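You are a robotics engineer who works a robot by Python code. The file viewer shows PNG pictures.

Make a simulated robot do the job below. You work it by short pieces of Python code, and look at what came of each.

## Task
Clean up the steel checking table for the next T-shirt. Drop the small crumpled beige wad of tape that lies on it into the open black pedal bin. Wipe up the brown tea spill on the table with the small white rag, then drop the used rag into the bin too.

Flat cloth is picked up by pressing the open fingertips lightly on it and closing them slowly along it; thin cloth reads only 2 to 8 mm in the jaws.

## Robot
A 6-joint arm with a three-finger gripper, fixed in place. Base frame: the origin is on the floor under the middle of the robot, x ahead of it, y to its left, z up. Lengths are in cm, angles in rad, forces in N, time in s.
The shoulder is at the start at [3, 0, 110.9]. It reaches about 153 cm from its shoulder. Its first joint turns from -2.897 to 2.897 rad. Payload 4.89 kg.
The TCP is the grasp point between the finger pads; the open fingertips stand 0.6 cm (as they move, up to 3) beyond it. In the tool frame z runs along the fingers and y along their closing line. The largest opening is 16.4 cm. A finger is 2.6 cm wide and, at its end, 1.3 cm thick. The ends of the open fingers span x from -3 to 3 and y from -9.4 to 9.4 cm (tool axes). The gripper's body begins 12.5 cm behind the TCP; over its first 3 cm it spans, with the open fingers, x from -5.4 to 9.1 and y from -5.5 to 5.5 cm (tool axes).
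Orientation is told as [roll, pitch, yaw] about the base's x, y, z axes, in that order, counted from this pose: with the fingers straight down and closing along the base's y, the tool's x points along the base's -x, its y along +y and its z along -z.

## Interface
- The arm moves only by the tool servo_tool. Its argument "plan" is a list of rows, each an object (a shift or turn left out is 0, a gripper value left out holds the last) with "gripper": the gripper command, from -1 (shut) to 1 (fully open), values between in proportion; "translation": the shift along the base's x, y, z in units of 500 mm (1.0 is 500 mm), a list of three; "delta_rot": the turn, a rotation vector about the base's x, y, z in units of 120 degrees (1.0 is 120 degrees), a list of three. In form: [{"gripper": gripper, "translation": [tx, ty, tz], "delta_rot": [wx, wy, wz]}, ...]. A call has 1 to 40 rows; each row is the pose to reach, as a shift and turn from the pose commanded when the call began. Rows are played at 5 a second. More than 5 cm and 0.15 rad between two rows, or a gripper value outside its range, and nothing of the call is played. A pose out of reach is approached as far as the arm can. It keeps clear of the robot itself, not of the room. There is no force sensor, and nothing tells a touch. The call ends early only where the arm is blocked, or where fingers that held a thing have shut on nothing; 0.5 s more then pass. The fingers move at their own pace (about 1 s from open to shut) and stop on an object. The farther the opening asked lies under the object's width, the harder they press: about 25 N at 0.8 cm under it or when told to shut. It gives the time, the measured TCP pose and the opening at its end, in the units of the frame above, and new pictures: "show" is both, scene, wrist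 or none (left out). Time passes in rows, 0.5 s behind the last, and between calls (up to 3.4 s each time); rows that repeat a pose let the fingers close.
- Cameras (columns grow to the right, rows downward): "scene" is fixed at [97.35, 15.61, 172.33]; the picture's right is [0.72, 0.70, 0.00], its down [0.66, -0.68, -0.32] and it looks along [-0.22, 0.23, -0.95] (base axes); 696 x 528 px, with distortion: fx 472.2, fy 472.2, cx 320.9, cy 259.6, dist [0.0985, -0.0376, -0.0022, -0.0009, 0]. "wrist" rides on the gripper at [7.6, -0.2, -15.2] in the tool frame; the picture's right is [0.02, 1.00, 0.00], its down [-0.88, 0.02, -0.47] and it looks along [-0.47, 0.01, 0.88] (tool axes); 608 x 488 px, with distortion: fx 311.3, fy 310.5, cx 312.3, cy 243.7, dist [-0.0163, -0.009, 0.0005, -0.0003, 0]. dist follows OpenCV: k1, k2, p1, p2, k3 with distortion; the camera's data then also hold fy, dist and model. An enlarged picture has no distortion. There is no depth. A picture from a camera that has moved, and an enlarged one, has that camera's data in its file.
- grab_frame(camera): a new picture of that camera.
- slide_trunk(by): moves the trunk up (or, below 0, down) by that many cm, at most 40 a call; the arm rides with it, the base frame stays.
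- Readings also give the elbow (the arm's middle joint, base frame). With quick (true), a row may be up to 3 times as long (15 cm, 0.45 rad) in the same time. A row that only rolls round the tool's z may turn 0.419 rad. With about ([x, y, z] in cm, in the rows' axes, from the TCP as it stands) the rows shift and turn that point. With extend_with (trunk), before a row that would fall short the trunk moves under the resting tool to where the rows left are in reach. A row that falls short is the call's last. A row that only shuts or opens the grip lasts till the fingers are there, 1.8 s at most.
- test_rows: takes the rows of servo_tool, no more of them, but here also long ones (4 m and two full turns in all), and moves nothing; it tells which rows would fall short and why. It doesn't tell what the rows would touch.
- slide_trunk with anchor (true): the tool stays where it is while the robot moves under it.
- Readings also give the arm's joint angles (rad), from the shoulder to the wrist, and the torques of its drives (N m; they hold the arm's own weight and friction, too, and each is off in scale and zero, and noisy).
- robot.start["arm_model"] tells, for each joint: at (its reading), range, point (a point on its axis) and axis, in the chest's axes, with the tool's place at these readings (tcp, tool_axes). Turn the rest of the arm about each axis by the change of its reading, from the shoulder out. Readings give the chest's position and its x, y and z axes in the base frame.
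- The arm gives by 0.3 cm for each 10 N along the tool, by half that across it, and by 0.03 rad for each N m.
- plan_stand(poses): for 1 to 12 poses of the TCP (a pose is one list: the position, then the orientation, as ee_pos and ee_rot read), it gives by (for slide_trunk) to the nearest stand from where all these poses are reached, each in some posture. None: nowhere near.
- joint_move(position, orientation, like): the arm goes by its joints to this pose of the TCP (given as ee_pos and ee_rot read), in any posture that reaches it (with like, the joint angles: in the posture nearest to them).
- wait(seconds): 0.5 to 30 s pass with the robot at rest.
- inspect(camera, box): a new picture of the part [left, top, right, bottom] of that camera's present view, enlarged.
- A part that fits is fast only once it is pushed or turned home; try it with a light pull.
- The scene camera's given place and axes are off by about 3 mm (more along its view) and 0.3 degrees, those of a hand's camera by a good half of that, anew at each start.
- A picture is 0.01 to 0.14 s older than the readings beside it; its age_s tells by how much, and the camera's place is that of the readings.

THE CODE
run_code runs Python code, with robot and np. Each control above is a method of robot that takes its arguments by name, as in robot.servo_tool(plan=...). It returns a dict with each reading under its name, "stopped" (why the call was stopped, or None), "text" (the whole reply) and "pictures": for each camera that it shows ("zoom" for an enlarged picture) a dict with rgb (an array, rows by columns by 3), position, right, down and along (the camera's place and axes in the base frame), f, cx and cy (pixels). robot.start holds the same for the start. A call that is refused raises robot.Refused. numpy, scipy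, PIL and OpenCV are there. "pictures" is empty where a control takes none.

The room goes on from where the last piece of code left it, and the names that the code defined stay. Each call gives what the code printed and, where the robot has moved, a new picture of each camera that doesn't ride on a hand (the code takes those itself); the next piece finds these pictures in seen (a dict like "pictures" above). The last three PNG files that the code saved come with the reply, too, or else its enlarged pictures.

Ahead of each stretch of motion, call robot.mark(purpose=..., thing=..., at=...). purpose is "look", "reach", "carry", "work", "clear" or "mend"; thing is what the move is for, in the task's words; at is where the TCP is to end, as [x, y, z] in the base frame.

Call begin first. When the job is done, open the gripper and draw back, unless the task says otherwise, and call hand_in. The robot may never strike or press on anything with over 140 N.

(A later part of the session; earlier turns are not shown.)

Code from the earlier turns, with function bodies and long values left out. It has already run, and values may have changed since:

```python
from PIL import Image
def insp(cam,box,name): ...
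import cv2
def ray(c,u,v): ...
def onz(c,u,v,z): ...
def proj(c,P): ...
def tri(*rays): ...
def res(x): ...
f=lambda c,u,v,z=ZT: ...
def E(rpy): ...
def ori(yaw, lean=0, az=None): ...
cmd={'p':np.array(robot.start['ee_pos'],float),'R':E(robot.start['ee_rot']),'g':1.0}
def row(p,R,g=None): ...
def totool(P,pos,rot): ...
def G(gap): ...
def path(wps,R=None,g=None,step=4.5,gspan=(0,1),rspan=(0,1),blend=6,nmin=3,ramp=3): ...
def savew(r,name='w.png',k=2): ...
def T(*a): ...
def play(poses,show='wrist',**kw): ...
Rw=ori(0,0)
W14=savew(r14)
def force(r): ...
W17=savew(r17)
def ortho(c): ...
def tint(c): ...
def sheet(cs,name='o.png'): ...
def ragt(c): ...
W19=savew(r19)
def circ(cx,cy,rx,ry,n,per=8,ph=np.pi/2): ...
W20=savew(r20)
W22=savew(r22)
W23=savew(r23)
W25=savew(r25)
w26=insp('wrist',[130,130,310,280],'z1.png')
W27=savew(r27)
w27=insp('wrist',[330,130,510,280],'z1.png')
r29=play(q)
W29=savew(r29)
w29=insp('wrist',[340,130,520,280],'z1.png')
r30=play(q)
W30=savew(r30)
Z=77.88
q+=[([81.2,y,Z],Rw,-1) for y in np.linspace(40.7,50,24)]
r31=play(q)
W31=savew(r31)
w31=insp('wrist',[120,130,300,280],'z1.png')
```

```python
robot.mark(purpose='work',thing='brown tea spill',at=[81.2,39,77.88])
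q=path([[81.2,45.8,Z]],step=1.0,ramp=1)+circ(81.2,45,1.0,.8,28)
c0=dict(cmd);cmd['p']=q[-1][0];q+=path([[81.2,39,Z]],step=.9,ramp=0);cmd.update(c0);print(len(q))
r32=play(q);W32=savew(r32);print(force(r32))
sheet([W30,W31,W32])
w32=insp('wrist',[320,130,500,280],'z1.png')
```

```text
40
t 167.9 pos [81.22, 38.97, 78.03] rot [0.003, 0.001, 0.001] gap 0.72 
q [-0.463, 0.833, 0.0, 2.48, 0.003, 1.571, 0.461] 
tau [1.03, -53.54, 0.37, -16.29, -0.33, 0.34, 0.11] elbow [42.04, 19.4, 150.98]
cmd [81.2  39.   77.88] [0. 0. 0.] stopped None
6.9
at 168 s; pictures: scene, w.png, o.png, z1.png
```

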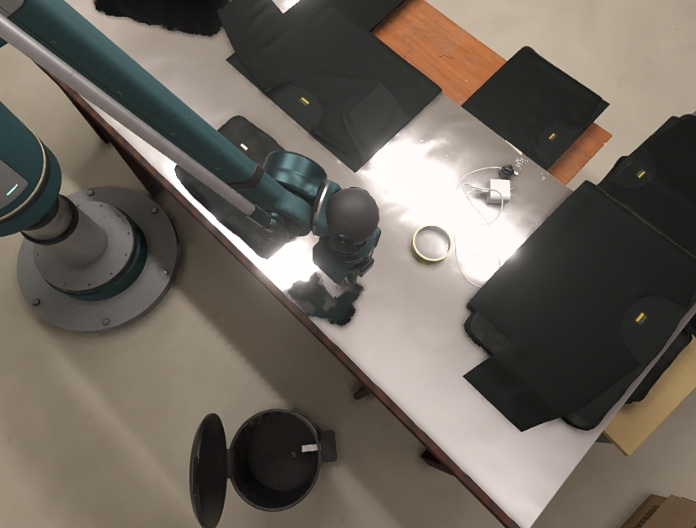

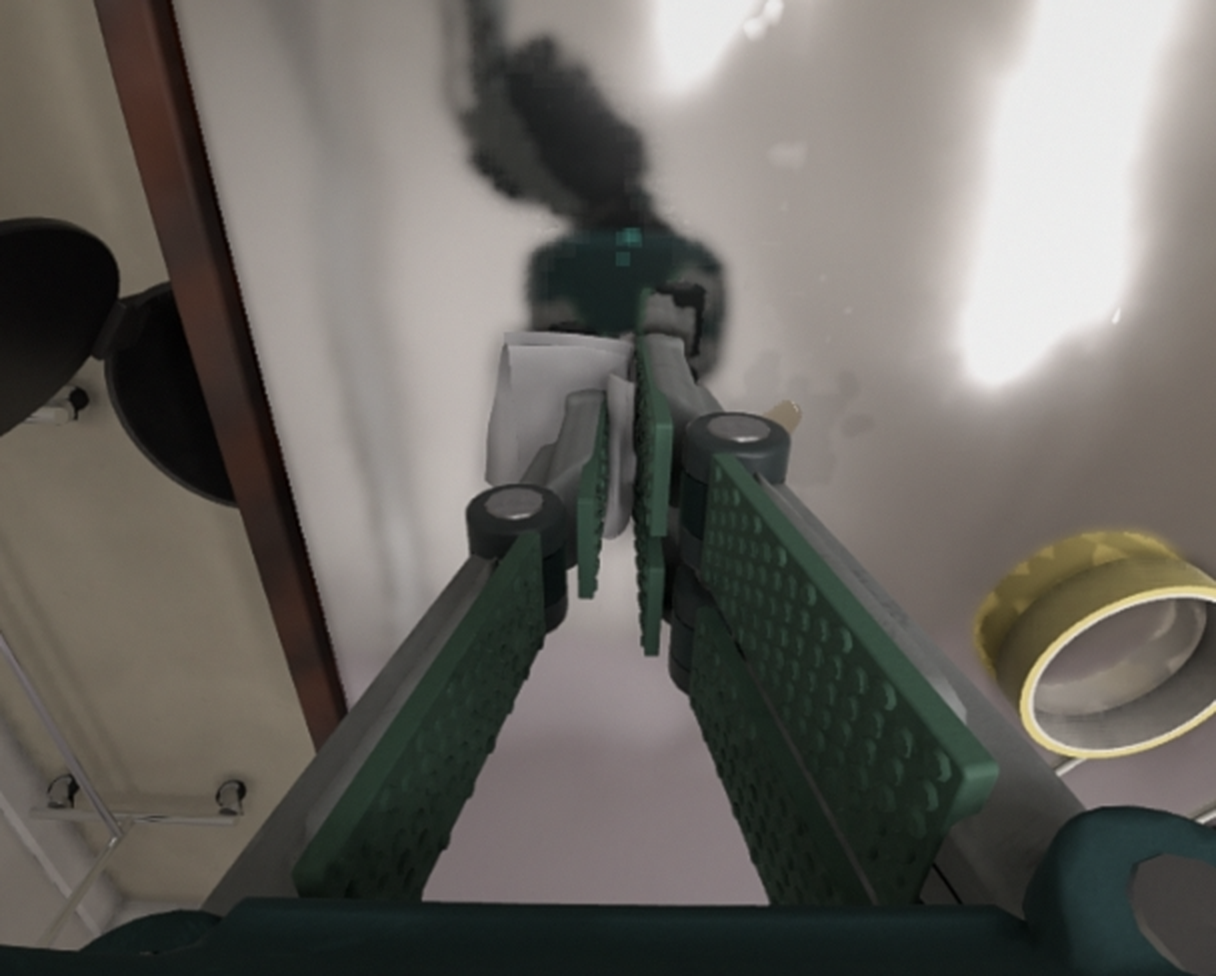

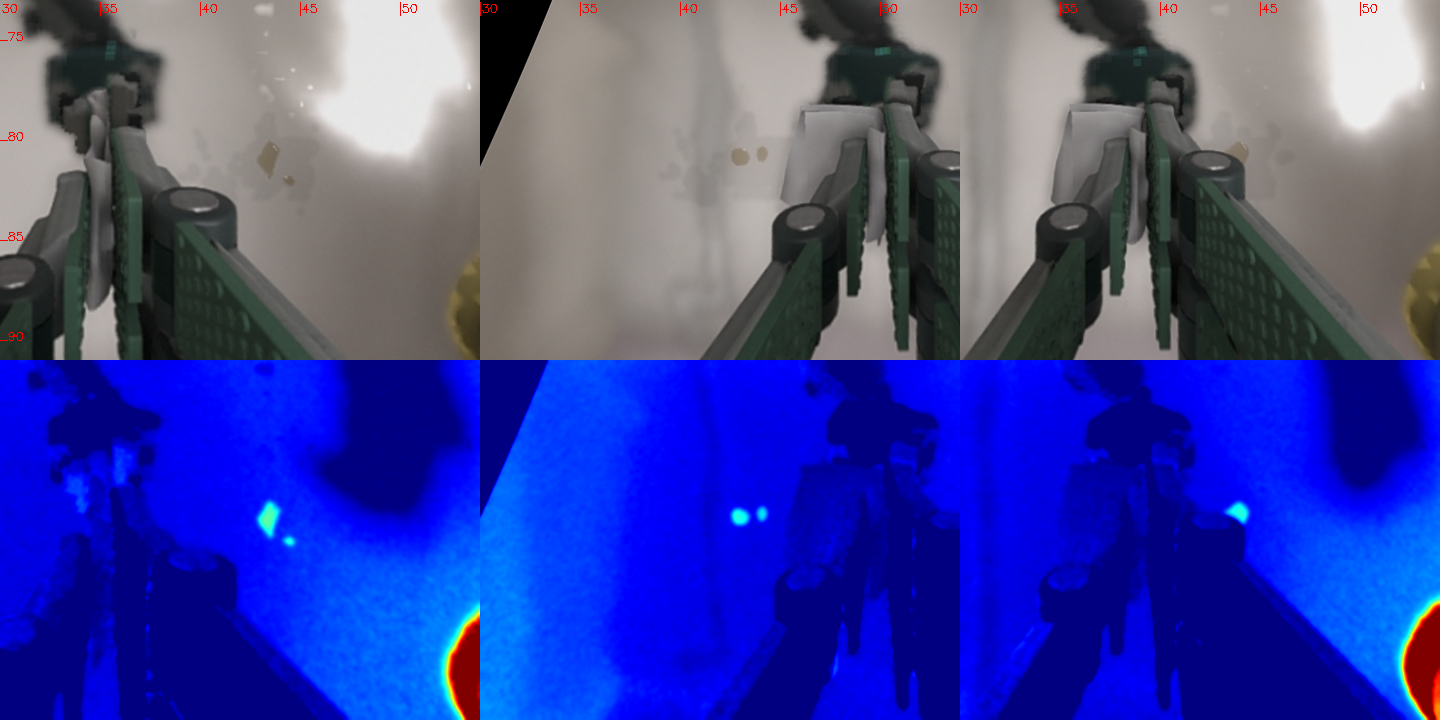

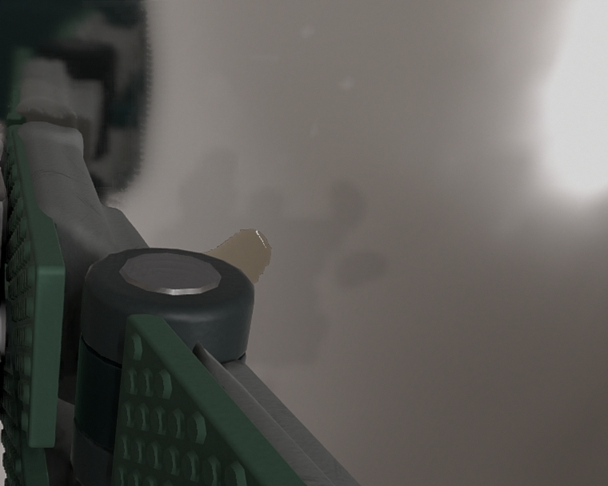

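```python
robot.mark(purpose='work',thing='brown tea spill',at=[84.5,37.5,77.85])
Z=77.85
q=path([[78.5,39.5,Z],[78.5,44.8,Z],[85.5,44.8,Z],[84.5,37.5,Z]],step=1.0,ramp=1,blend=1.2);print(len(q))
r33=play(q);W33=savew(r33);print(force(r33))
sheet([W31,W32,W33])
w33=insp('wrist',[320,80,500,230],'z1.png')
```

```text
23
t 172.8 pos [84.55, 37.63, 77.98] rot [0.003, 0.001, 0.001] gap 0.72 
q [-0.431, 0.857, 0.0, 2.449, 0.003, 1.571, 0.429] 
tau [1.14, -54.39, 0.15, -16.97, -0.55, 0.22, 0.08] elbow [43.86, 18.75, 149.71]
cmd [84.5  37.5  77.85] [0. 0. 0.] stopped None
6.5
at 173 s; pictures: scene, w.png, o.png, z1.png
```

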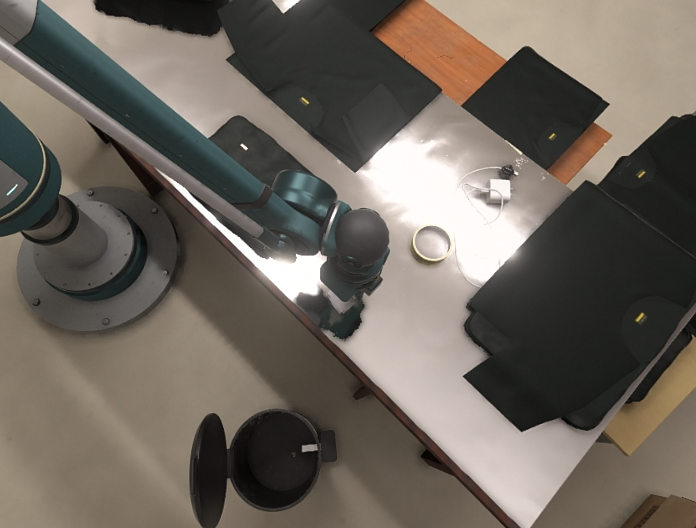

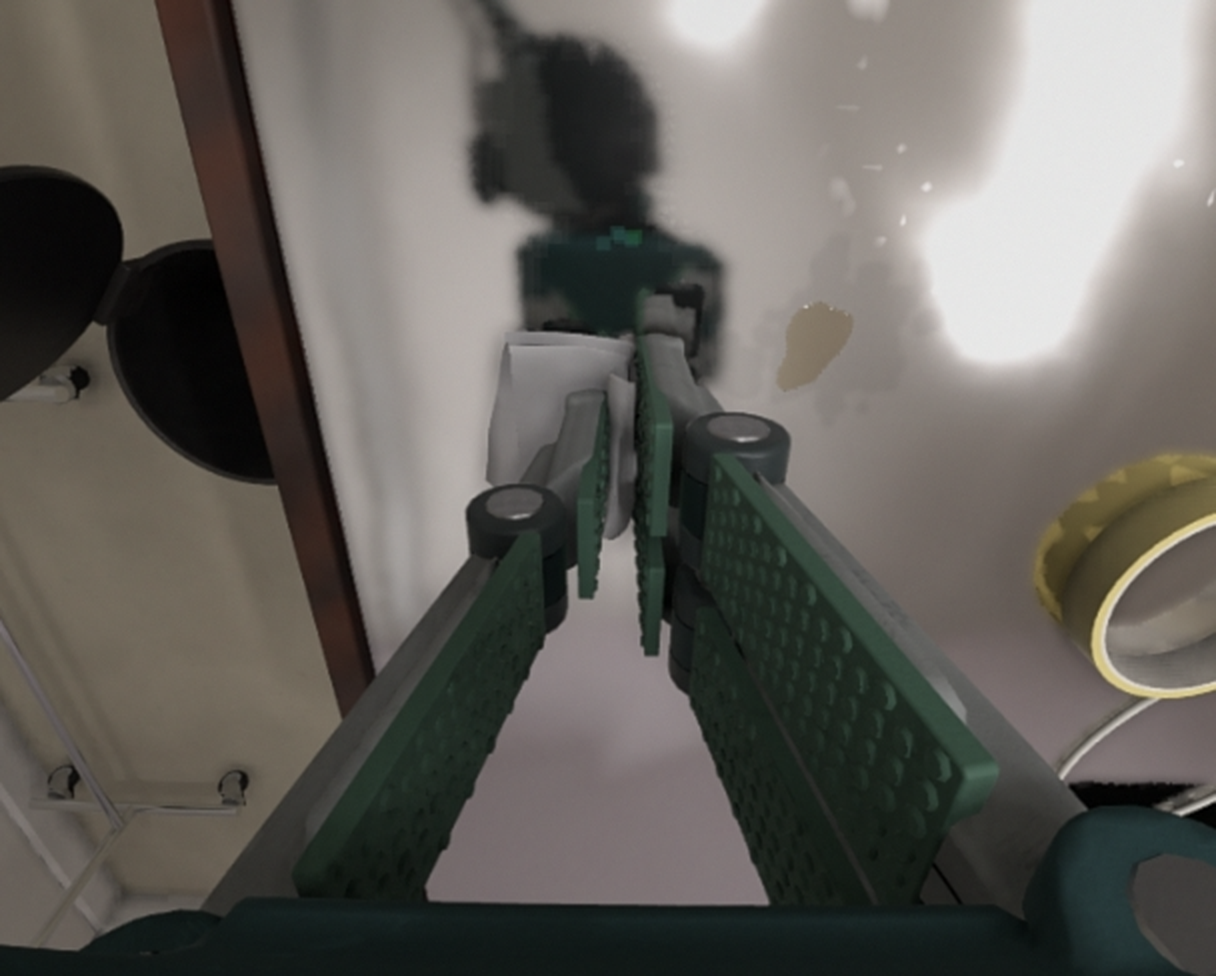

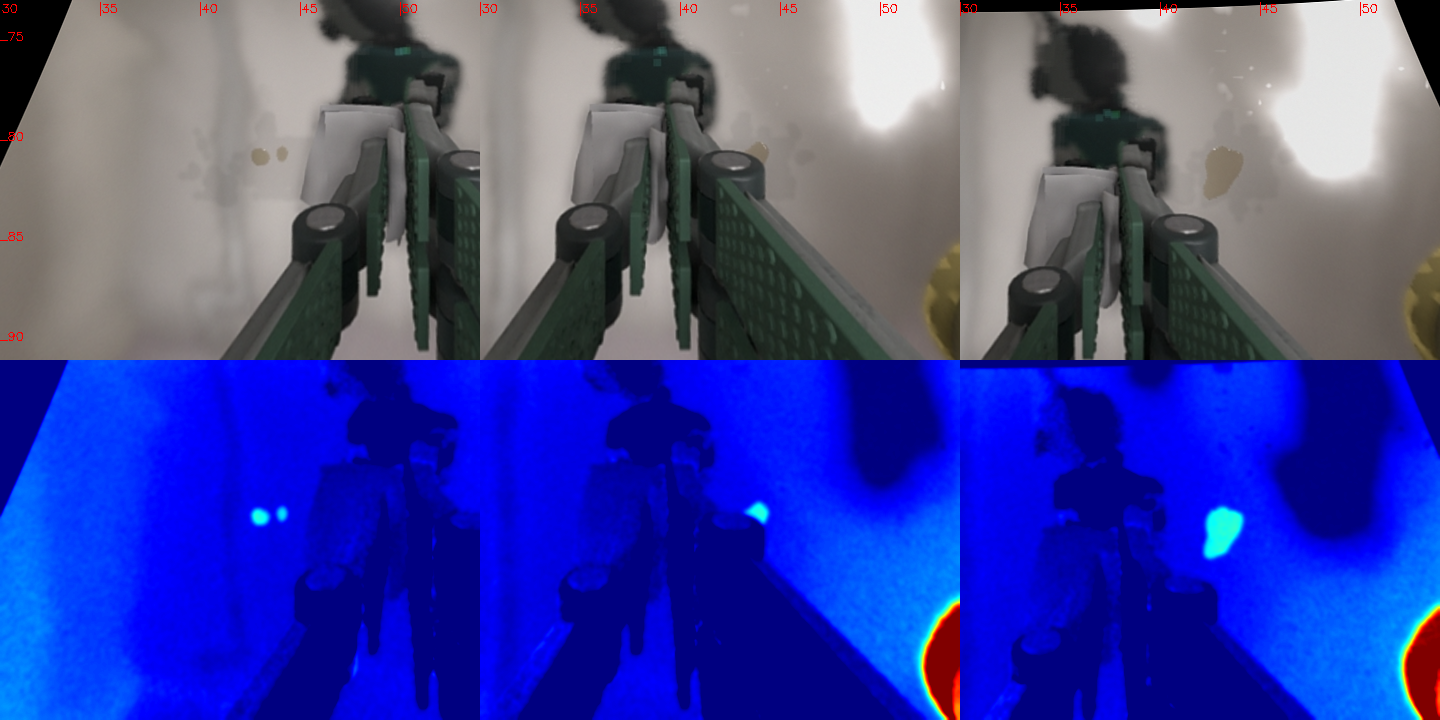

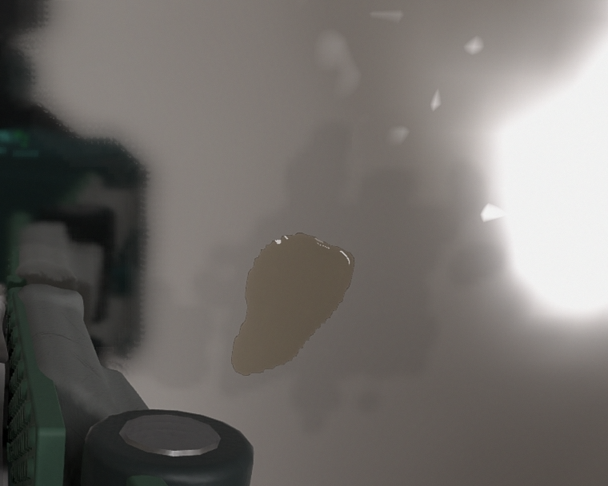

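```python
def area(c,box=(77,86,37,47.5)):
    t=tint(c);i0,i1,j0,j1=[int(v) for v in((box[0]-73)/.05,(box[1]-73)/.05,(box[2]-30)/.05,(box[3]-30)/.05)]
    s=t[i0:i1,j0:j1];bg=np.median(s[s>0.02]);m=s>bg+.09
    return round(m.sum()*.0025,2),round(float(np.percentile(s[m],75)-bg),3) if m.any() else 0
robot.wait(seconds=20)
W34=robot.grab_frame(camera='wrist')['pictures']['wrist']
w34=insp('wrist',[320,80,500,230],'z1.png')
for n,c in(('20',W20),('23',W23),('25',W25),('27',W27),('29',W29),('30',W30),('31',W31),('33',W33),('34',W34)):print(n,area(c,(78.5,84,41.7,46)))
```

```text
20 (np.float64(3.85), 0.181)
23 (np.float64(1.54), 0.173)
25 (np.float64(5.58), 0.143)
27 (np.float64(0.99), 0.167)
29 (np.float64(1.04), 0.163)
30 (np.float64(1.21), 0.178)
31 (np.float64(0.76), 0.17)
33 (np.float64(3.33), 0.158)
34 (np.float64(3.32), 0.156)
at 193 s; pictures: scene, z1.png
```

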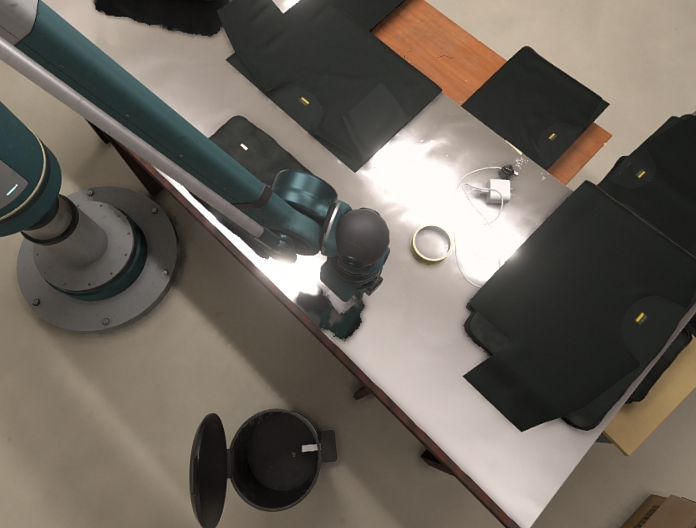

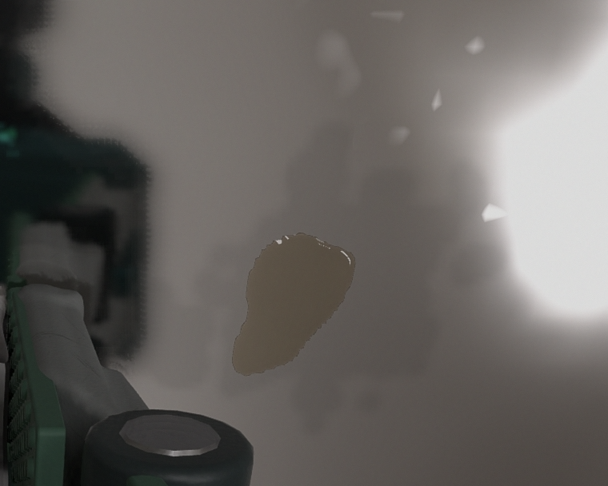

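```python
robot.mark(purpose='work',thing='brown tea spill',at=[81.8,50.3,78.2])
Z=78.2
q=path([[82.6,39.5,Z],[81.8,42,Z],[81.8,45.2,Z]],step=.8,ramp=1,blend=1.2);print(len(q))
r35=play(q,show='none');print(force(r35))
robot.wait(seconds=10)
q=path([[81.8,50.3,Z]],step=.3,ramp=1)
r36=play(q);W36=savew(r36);print(force(r36),area(W36,(78.5,84,41.7,46)))
sheet([W31,W34,W36])
w36=insp('wrist',[120,130,300,280],'z1.png')
```

```text
12
t 195.7 pos [81.86, 45.21, 78.19] rot [0.001, 0.002, 0.0] gap 0.72 
q [-0.52, 0.867, 0.0, 2.431, 0.002, 1.573, 0.52] 
tau [0.2, -56.78, 0.1, -19.07, 0.24, -0.16, 0.05] elbow [42.05, 22.63, 149.18]
cmd [81.8 45.2 78.2] [0. 0. 0.] stopped None
1.5
t 209.7 pos [81.77, 50.42, 78.26] rot [0.001, 0.003, 0.0] gap 0.72 
q [-0.569, 0.897, 0.0, 2.391, 0.002, 1.573, 0.567] 
tau [0.43, -59.62, 0.18, -20.33, 0.19, -0.06, 0.1] elbow [41.85, 24.79, 147.79]
cmd [81.8 50.3 78.2] [0. 0. 0.] stopped None
0.2 (np.float64(1.74), 0.158)
at 210 s; pictures: scene, w.png, o.png, z1.png
```

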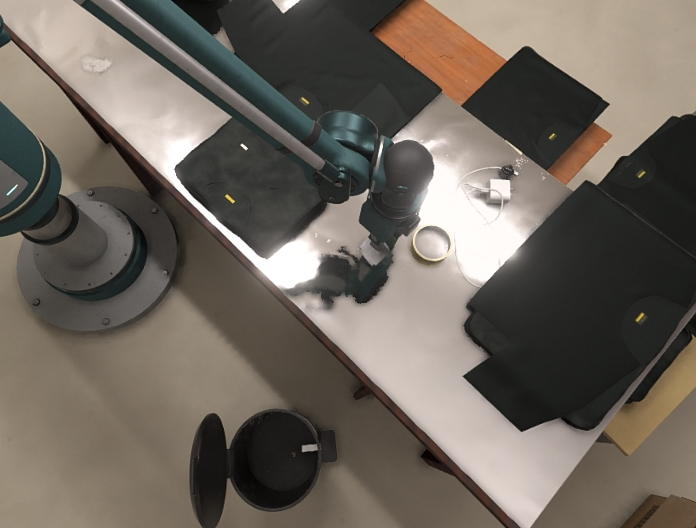

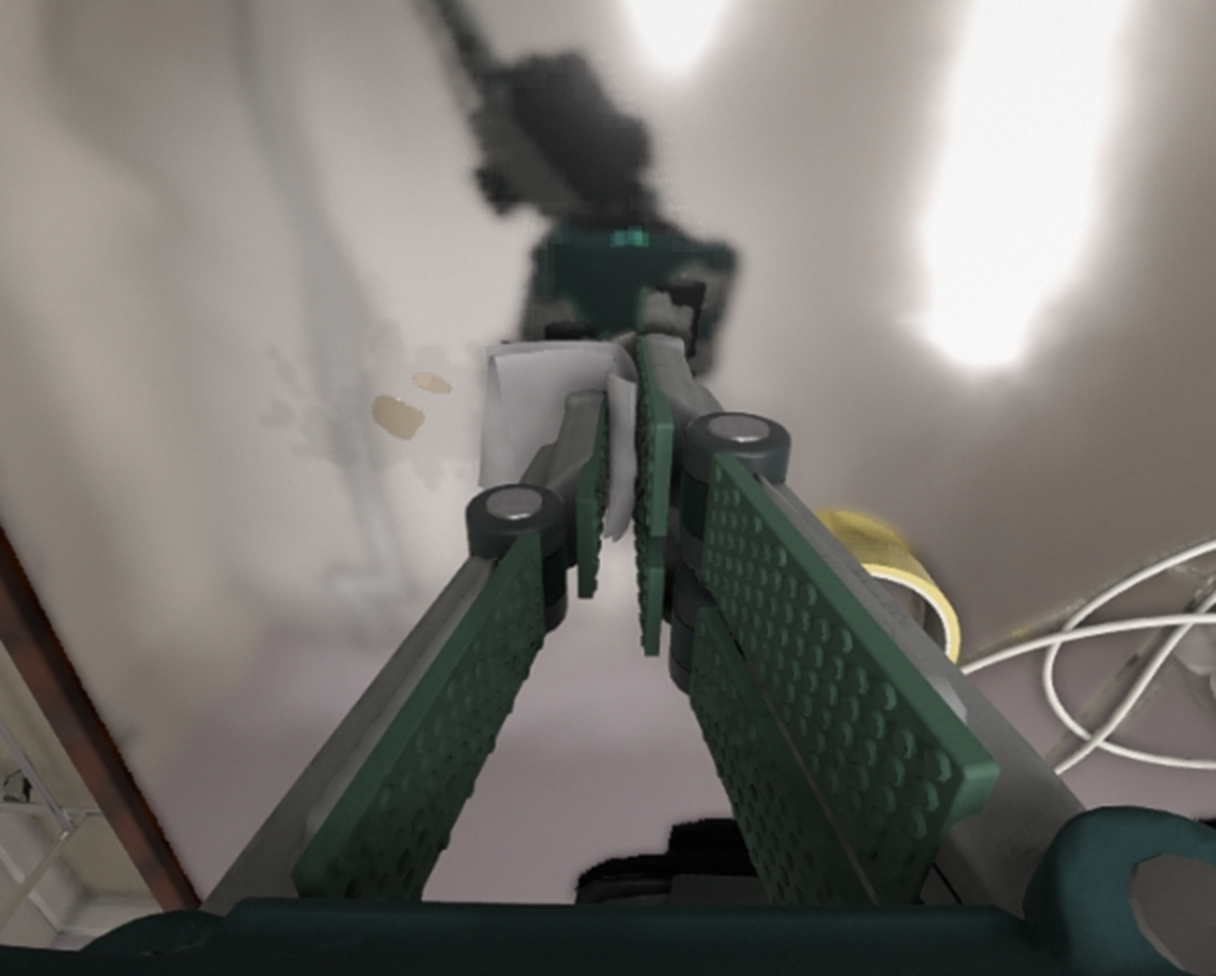

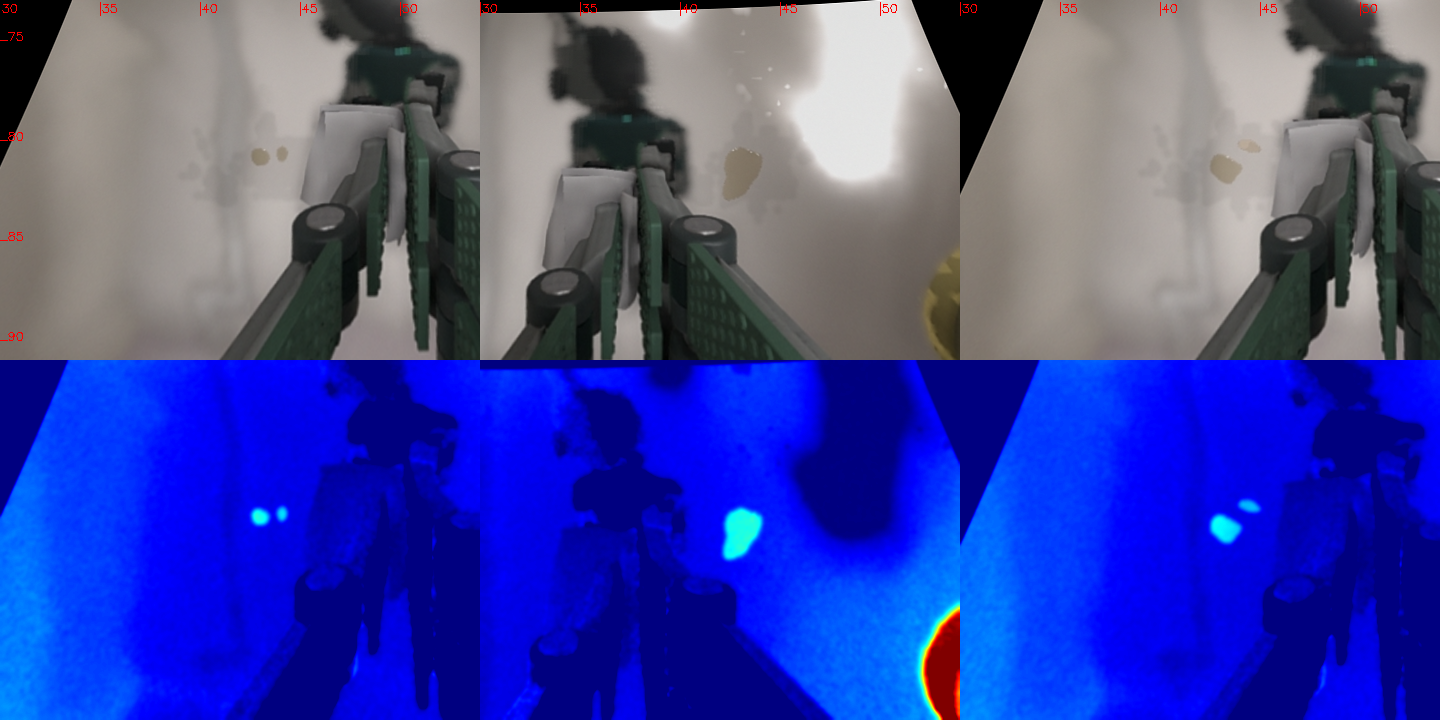

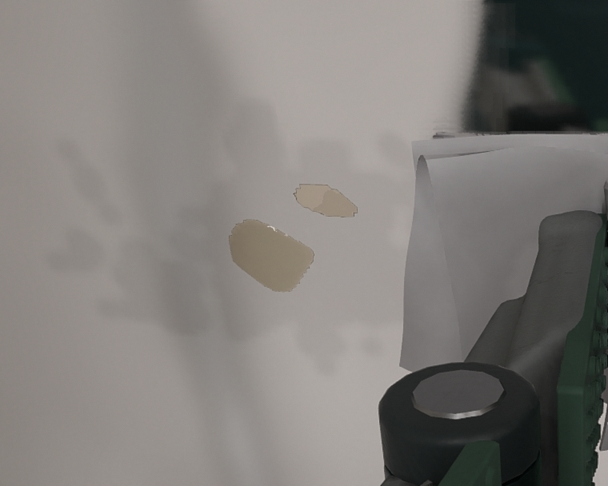

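```python
robot.mark(purpose='work',thing='brown tea spill',at=[81.2,37,77.7])
Z=77.7
ys_=[49.6,48.7,47.8,47.0]+list(np.linspace(46.5,41.0,30))+[40.5,39.9,39.1,38.3,37.5,37]
zs_=[78.0,77.8]+[Z]*38
xs_=[81.6,81.4]+[81.2]*38
q=[([x,y,z],Rw,-1) for x,y,z in zip(xs_,ys_,zs_)]
r37=play(q);W37=savew(r37);print(force(r37),area(W37,(78.5,84,41.7,46)))
sheet([W34,W36,W37])
w37=insp('wrist',[330,130,510,280],'z1.png')
```

```text
t 218.1 pos [81.08, 37.14, 78.05] rot [0.002, 0.003, 0.001] gap 0.72 
q [-0.442, 0.822, 0.0, 2.494, 0.003, 1.571, 0.442] 
tau [2.51, -50.08, 0.3, -14.28, -1.04, 0.28, 0.15] elbow [42.37, 18.76, 151.24]
cmd [81.2 37.  77.7] [0. 0. 0.] stopped None
12.3 (np.float64(2.66), 0.141)
at 218 s; pictures: scene, w.png, o.png, z1.png
```

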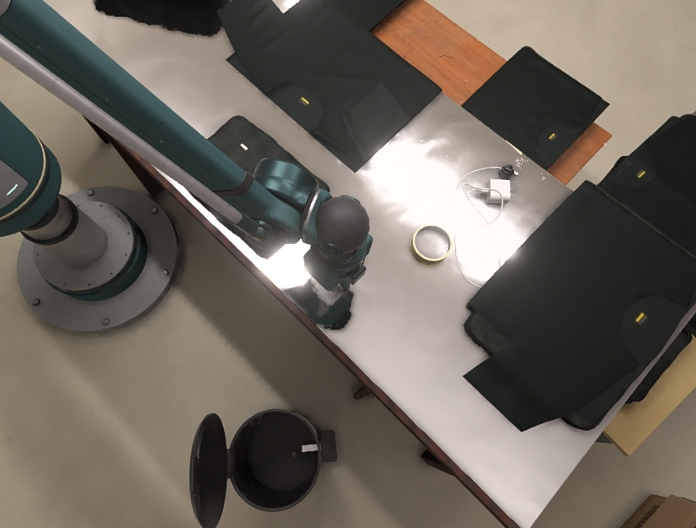

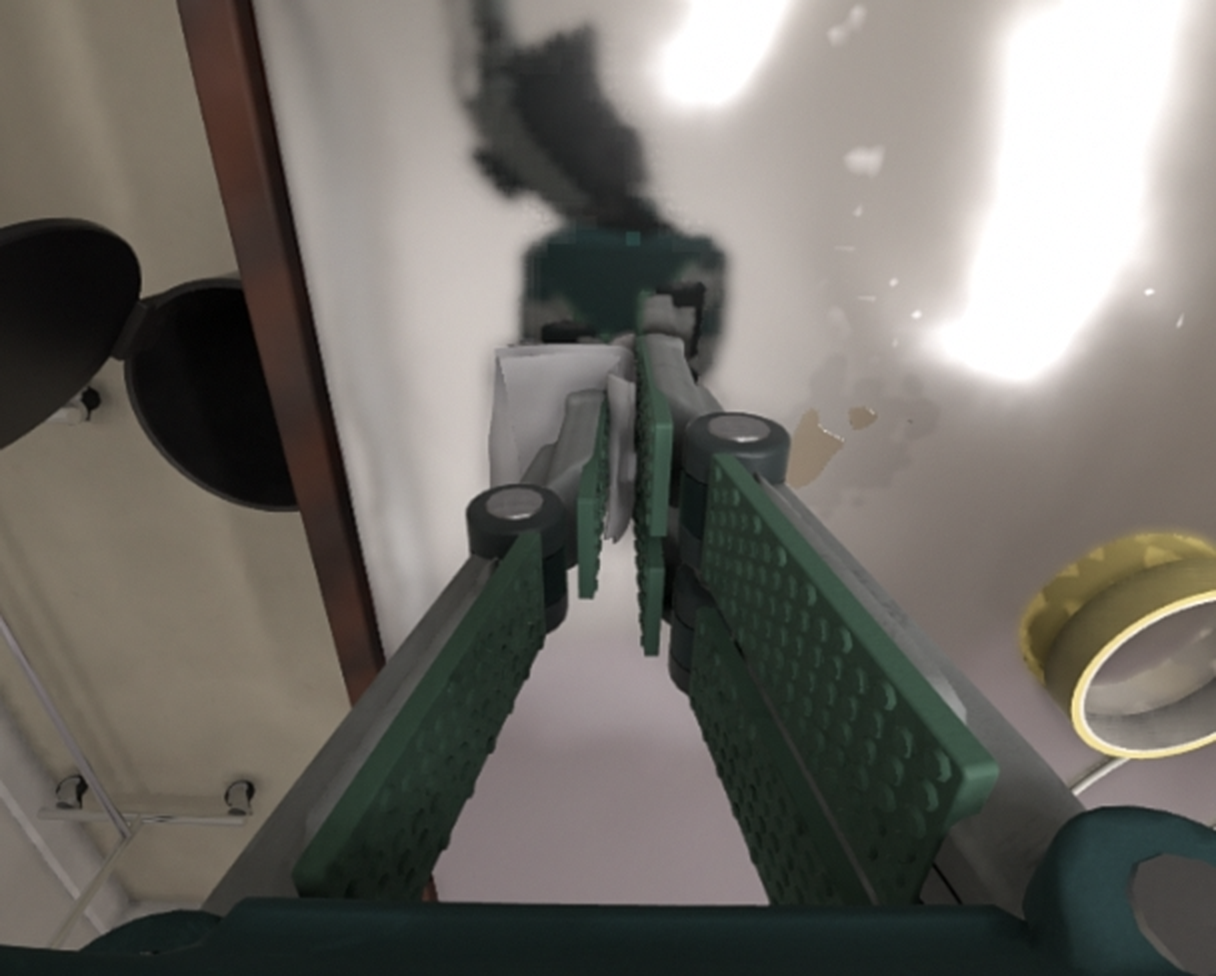

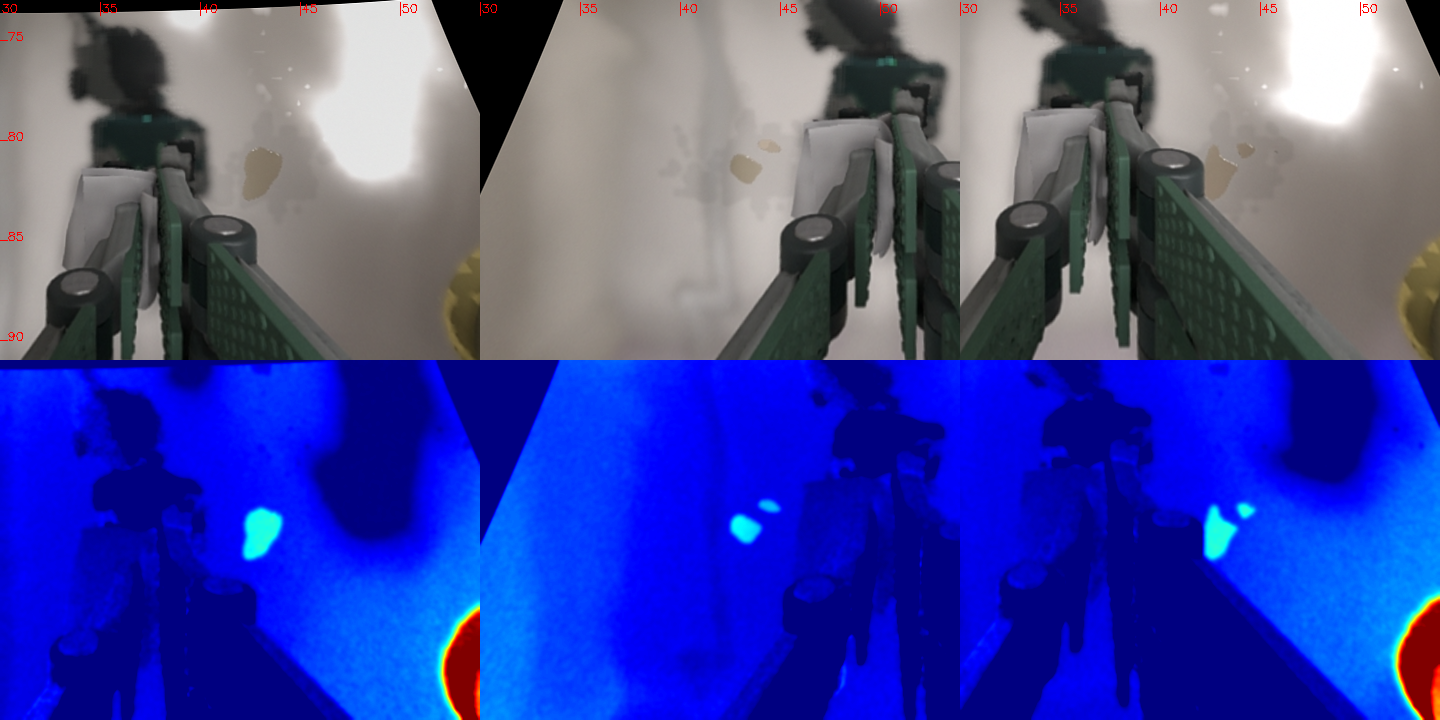

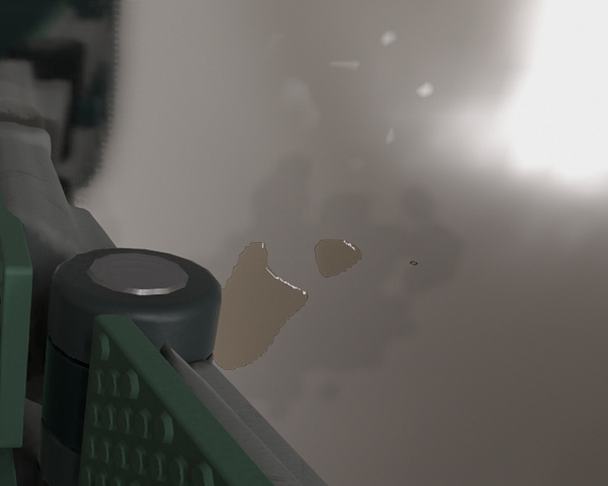

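```python
def col(c,x,y,r=4):
    o=ortho(c).astype(float);i,j=int((x-73)/.05),int((y-30)/.05);return o[i-r:i+r+1,j-r:j+r+1].reshape(-1,3).mean(0)
for n,c,pt,bg in(('14',W14,(81,42),(78,42)),('17',W17,(81,43),(77.5,42.3)),('19',W19,(81,43.5),(78,43)),('22',W22,(81.5,39.9),(79.5,39.7)),('25',w26,(81,43),(77,42)),('31',w31,(80.85,43),(77.5,44)),('36a',w36,(81.4,43.4),(77.5,44)),('36b',w36,(80.3,44.4),(77.5,45)),('27',w27,(80.3,43.7),(78,42)),('34',w34,(81.3,43),(78,42)),('37',w37,(81.7,42.8),(78,42))):
    print(n,np.round(col(c,*pt,3)/col(c,*bg),3))
ims=[ortho(c)[80:260,150:370] for c in(w26,w27,w29,w31,w34,w36,w37,W20)]
ims=[cv2.resize(np.clip(a.astype(float)*170/np.median(a),0,255).astype(np.uint8),None,fx=2,fy=2,interpolation=cv2.INTER_CUBIC) for a in ims]
Image.fromarray(np.vstack([np.hstack(ims[:4]),np.hstack(ims[4:])])).save('o.png')
w37b=insp('wrist',[380,180,470,255],'z1.png')
```

```text
14 [0.809 0.741 0.583]
17 [0.837 0.802 0.707]
19 [0.841 0.807 0.725]
22 [0.842 0.802 0.707]
25 [0.864 0.823 0.744]
31 [0.771 0.731 0.629]
36a [0.797 0.762 0.67 ]
36b [0.923 0.877 0.81 ]
27 [0.69  0.657 0.566]
34 [0.765 0.725 0.646]
37 [0.77  0.723 0.648]
at 218 s; pictures: o.png, z1.png
```

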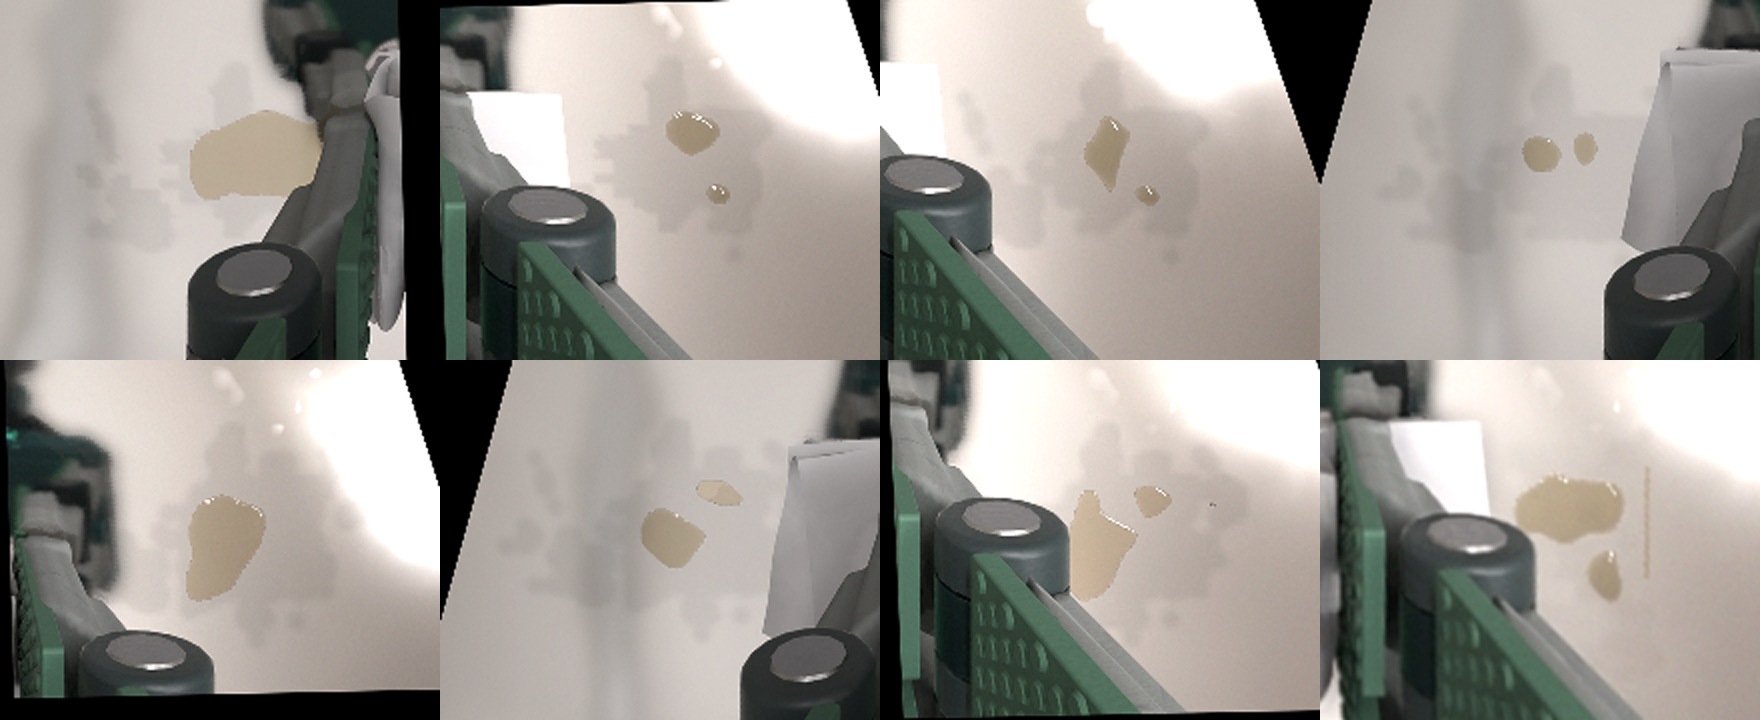

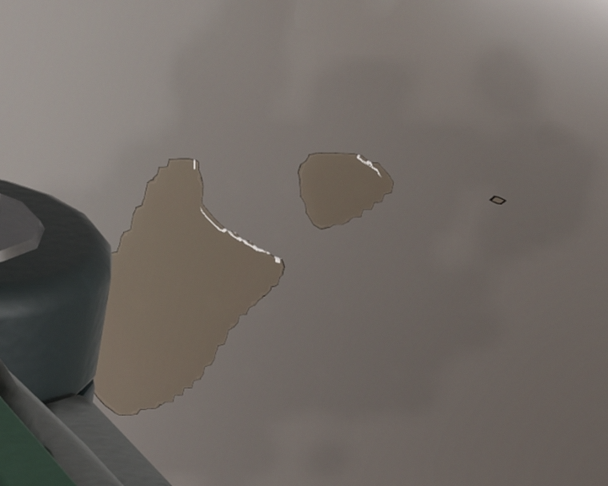

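```python
robot.mark(purpose='work',thing='brown tea spill',at=[82.5,36,77.7])
Z=77.7
q=path([[81.4,43.2,Z]],step=1.1,ramp=0)+circ(81.4,44.5,1.5,1.3,32,ph=-np.pi/2);print(len(q))
r38=play(q,show='none')
q=circ(81.4,44.5,1.5,1.3,24,ph=-np.pi/2)
c0=dict(cmd);cmd['p']=q[-1][0];q+=path([[81.6,39.5,Z],[82.5,36,Z]],step=.55,ramp=1,blend=1);cmd.update(c0);print(len(q))
r39=play(q);W39=savew(r39);print(force(r39),area(W39,(78.5,84,41.7,46)))
sheet([W36,W37,W39])
w39=insp('wrist',[330,110,510,260],'z1.png')
```

```text
38
t 226.1 pos [81.37, 43.34, 78.0] rot [0.003, 0.004, -0.001] gap 0.72 
q [-0.504, 0.855, 0.0, 2.45, 0.003, 1.574, 0.504] 
tau [1.37, -53.78, 0.26, -16.45, -0.52, -0.55, 0.11] elbow [42.12, 21.73, 149.82]
cmd [81.4 43.2 77.7] [0. 0. 0.] stopped None
39
t 234.2 pos [82.36, 36.12, 78.04] rot [0.005, 0.002, 0.001] gap 0.72 
q [-0.426, 0.831, 0.0, 2.482, 0.003, 1.573, 0.424] 
tau [1.59, -52.06, 0.16, -16.08, -0.56, -0.02, 0.11] elbow [42.8, 17.9, 150.68]
cmd [82.5 36.  77.7] [0. 0. 0.] stopped None
7.5 (np.float64(5.06), 0.136)
at 234 s; pictures: scene, w.png, o.png, z1.png
```

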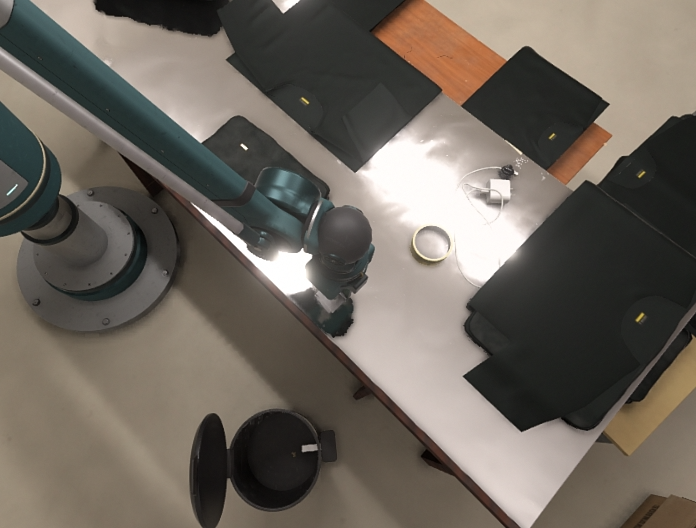

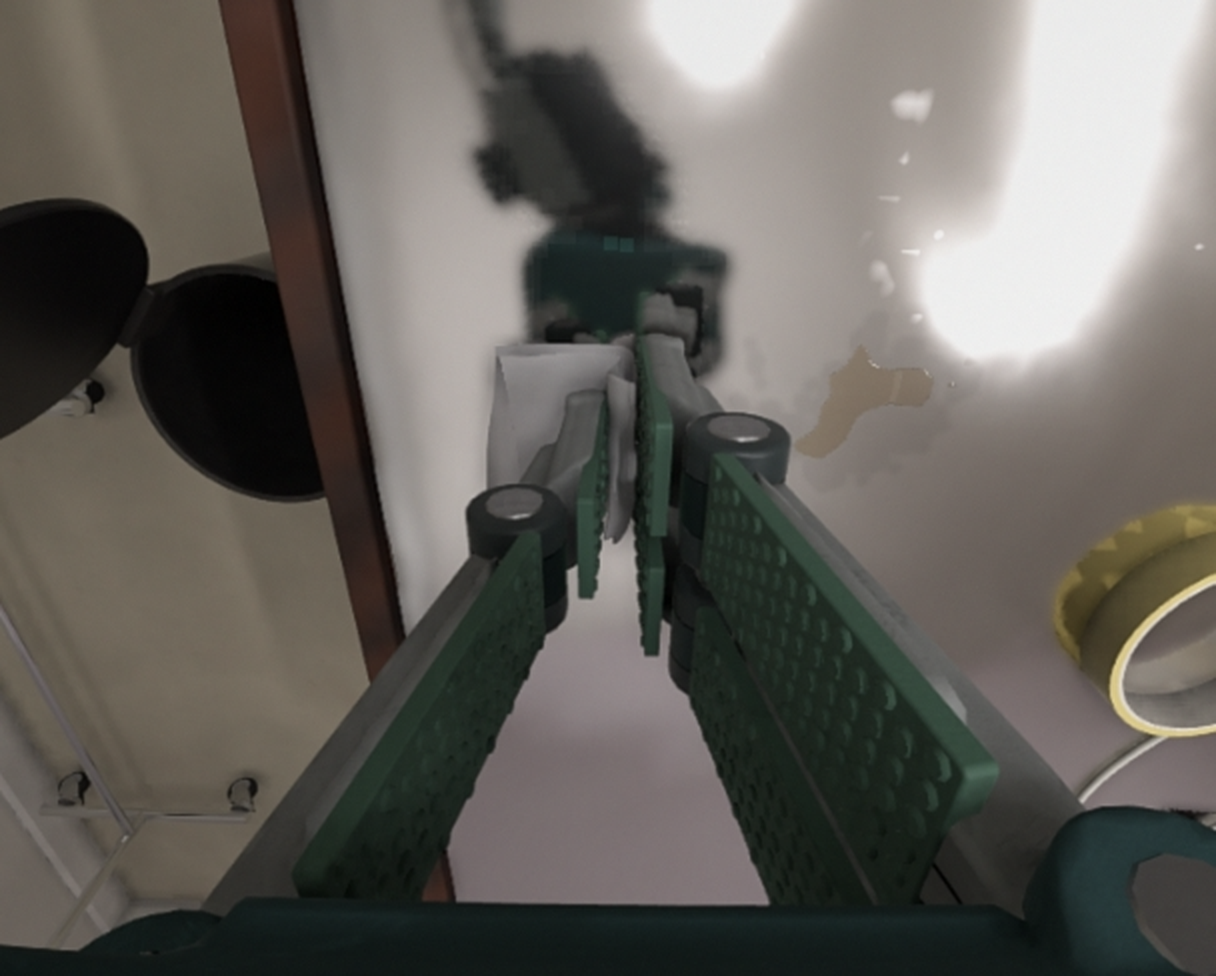

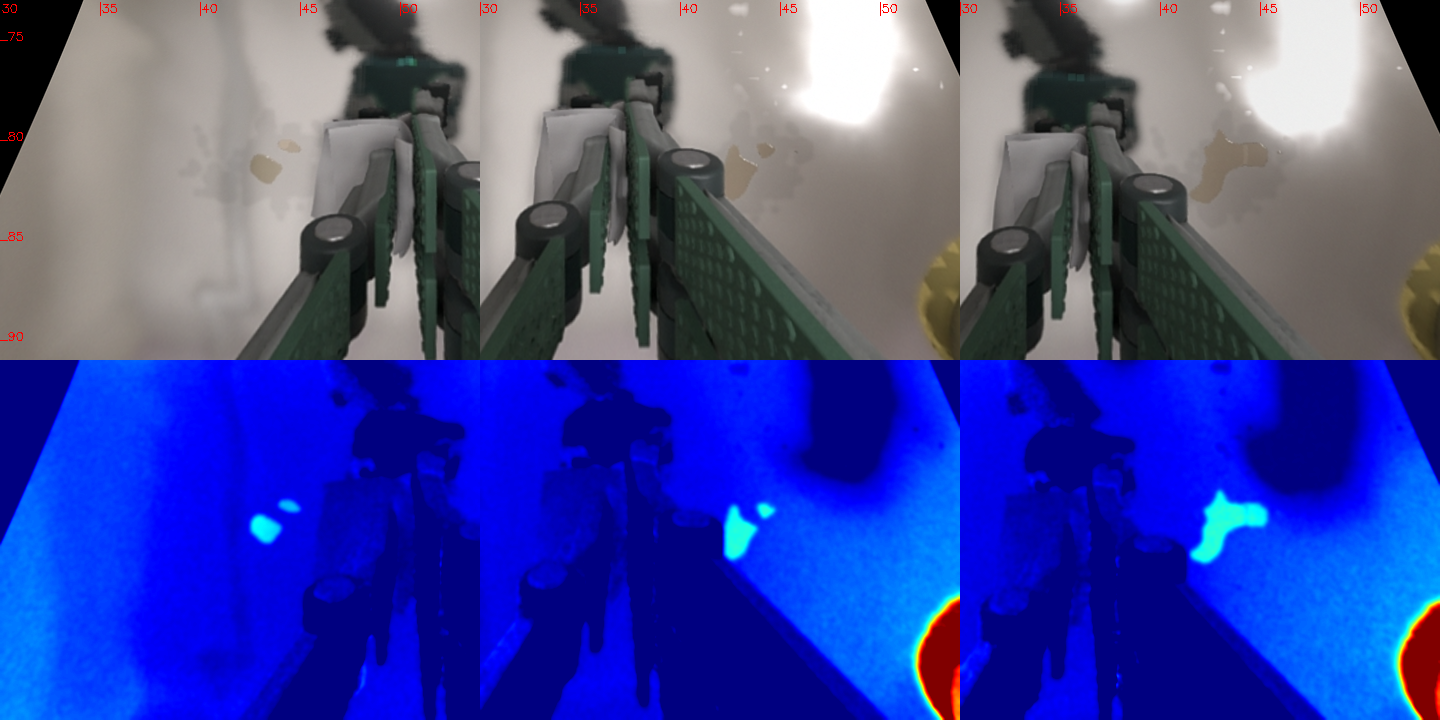

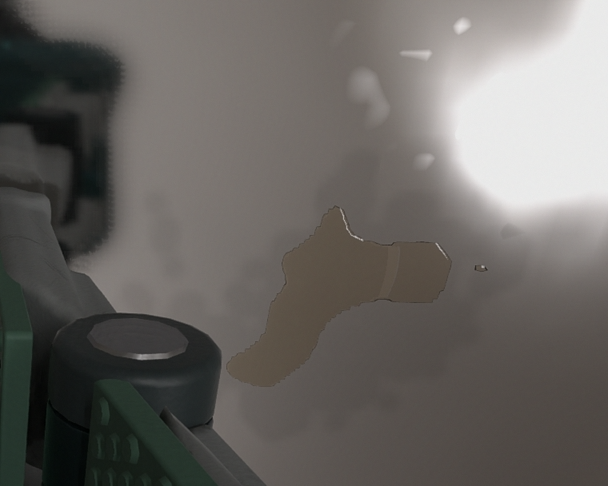

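```python
robot.mark(purpose='work',thing='brown tea spill',at=[81.3,50.8,77.9])
Z=77.9
ys_=[36.6,37.6,38.7,39.8,40.8,41.5]+list(np.linspace(41.9,50.8,34))
xs_=[82.3,82,81.7,81.4]+[81.3]*36
q=[([x,y,Z],Rw,-1) for x,y in zip(xs_,ys_)]
r40=play(q);W40=savew(r40);print(force(r40),area(W40,(78.5,84,40,46)))
sheet([W37,W39,W40])
w40=insp('wrist',[110,130,290,280],'z1.png')
```

```text
t 242.5 pos [81.3, 50.75, 77.94] rot [-0.003, 0.001, 0.0] gap 0.75 
q [-0.576, 0.897, 0.0, 2.396, -0.002, 1.574, 0.576] 
tau [-1.11, -56.33, 0.42, -18.13, 0.54, -0.24, 0.17] elbow [42.2, 25.26, 147.78]
cmd [81.3 50.8 77.9] [0. 0. 0.] stopped None
5.9 (np.float64(4.64), 0.142)
at 242 s; pictures: scene, w.png, o.png, z1.png
```

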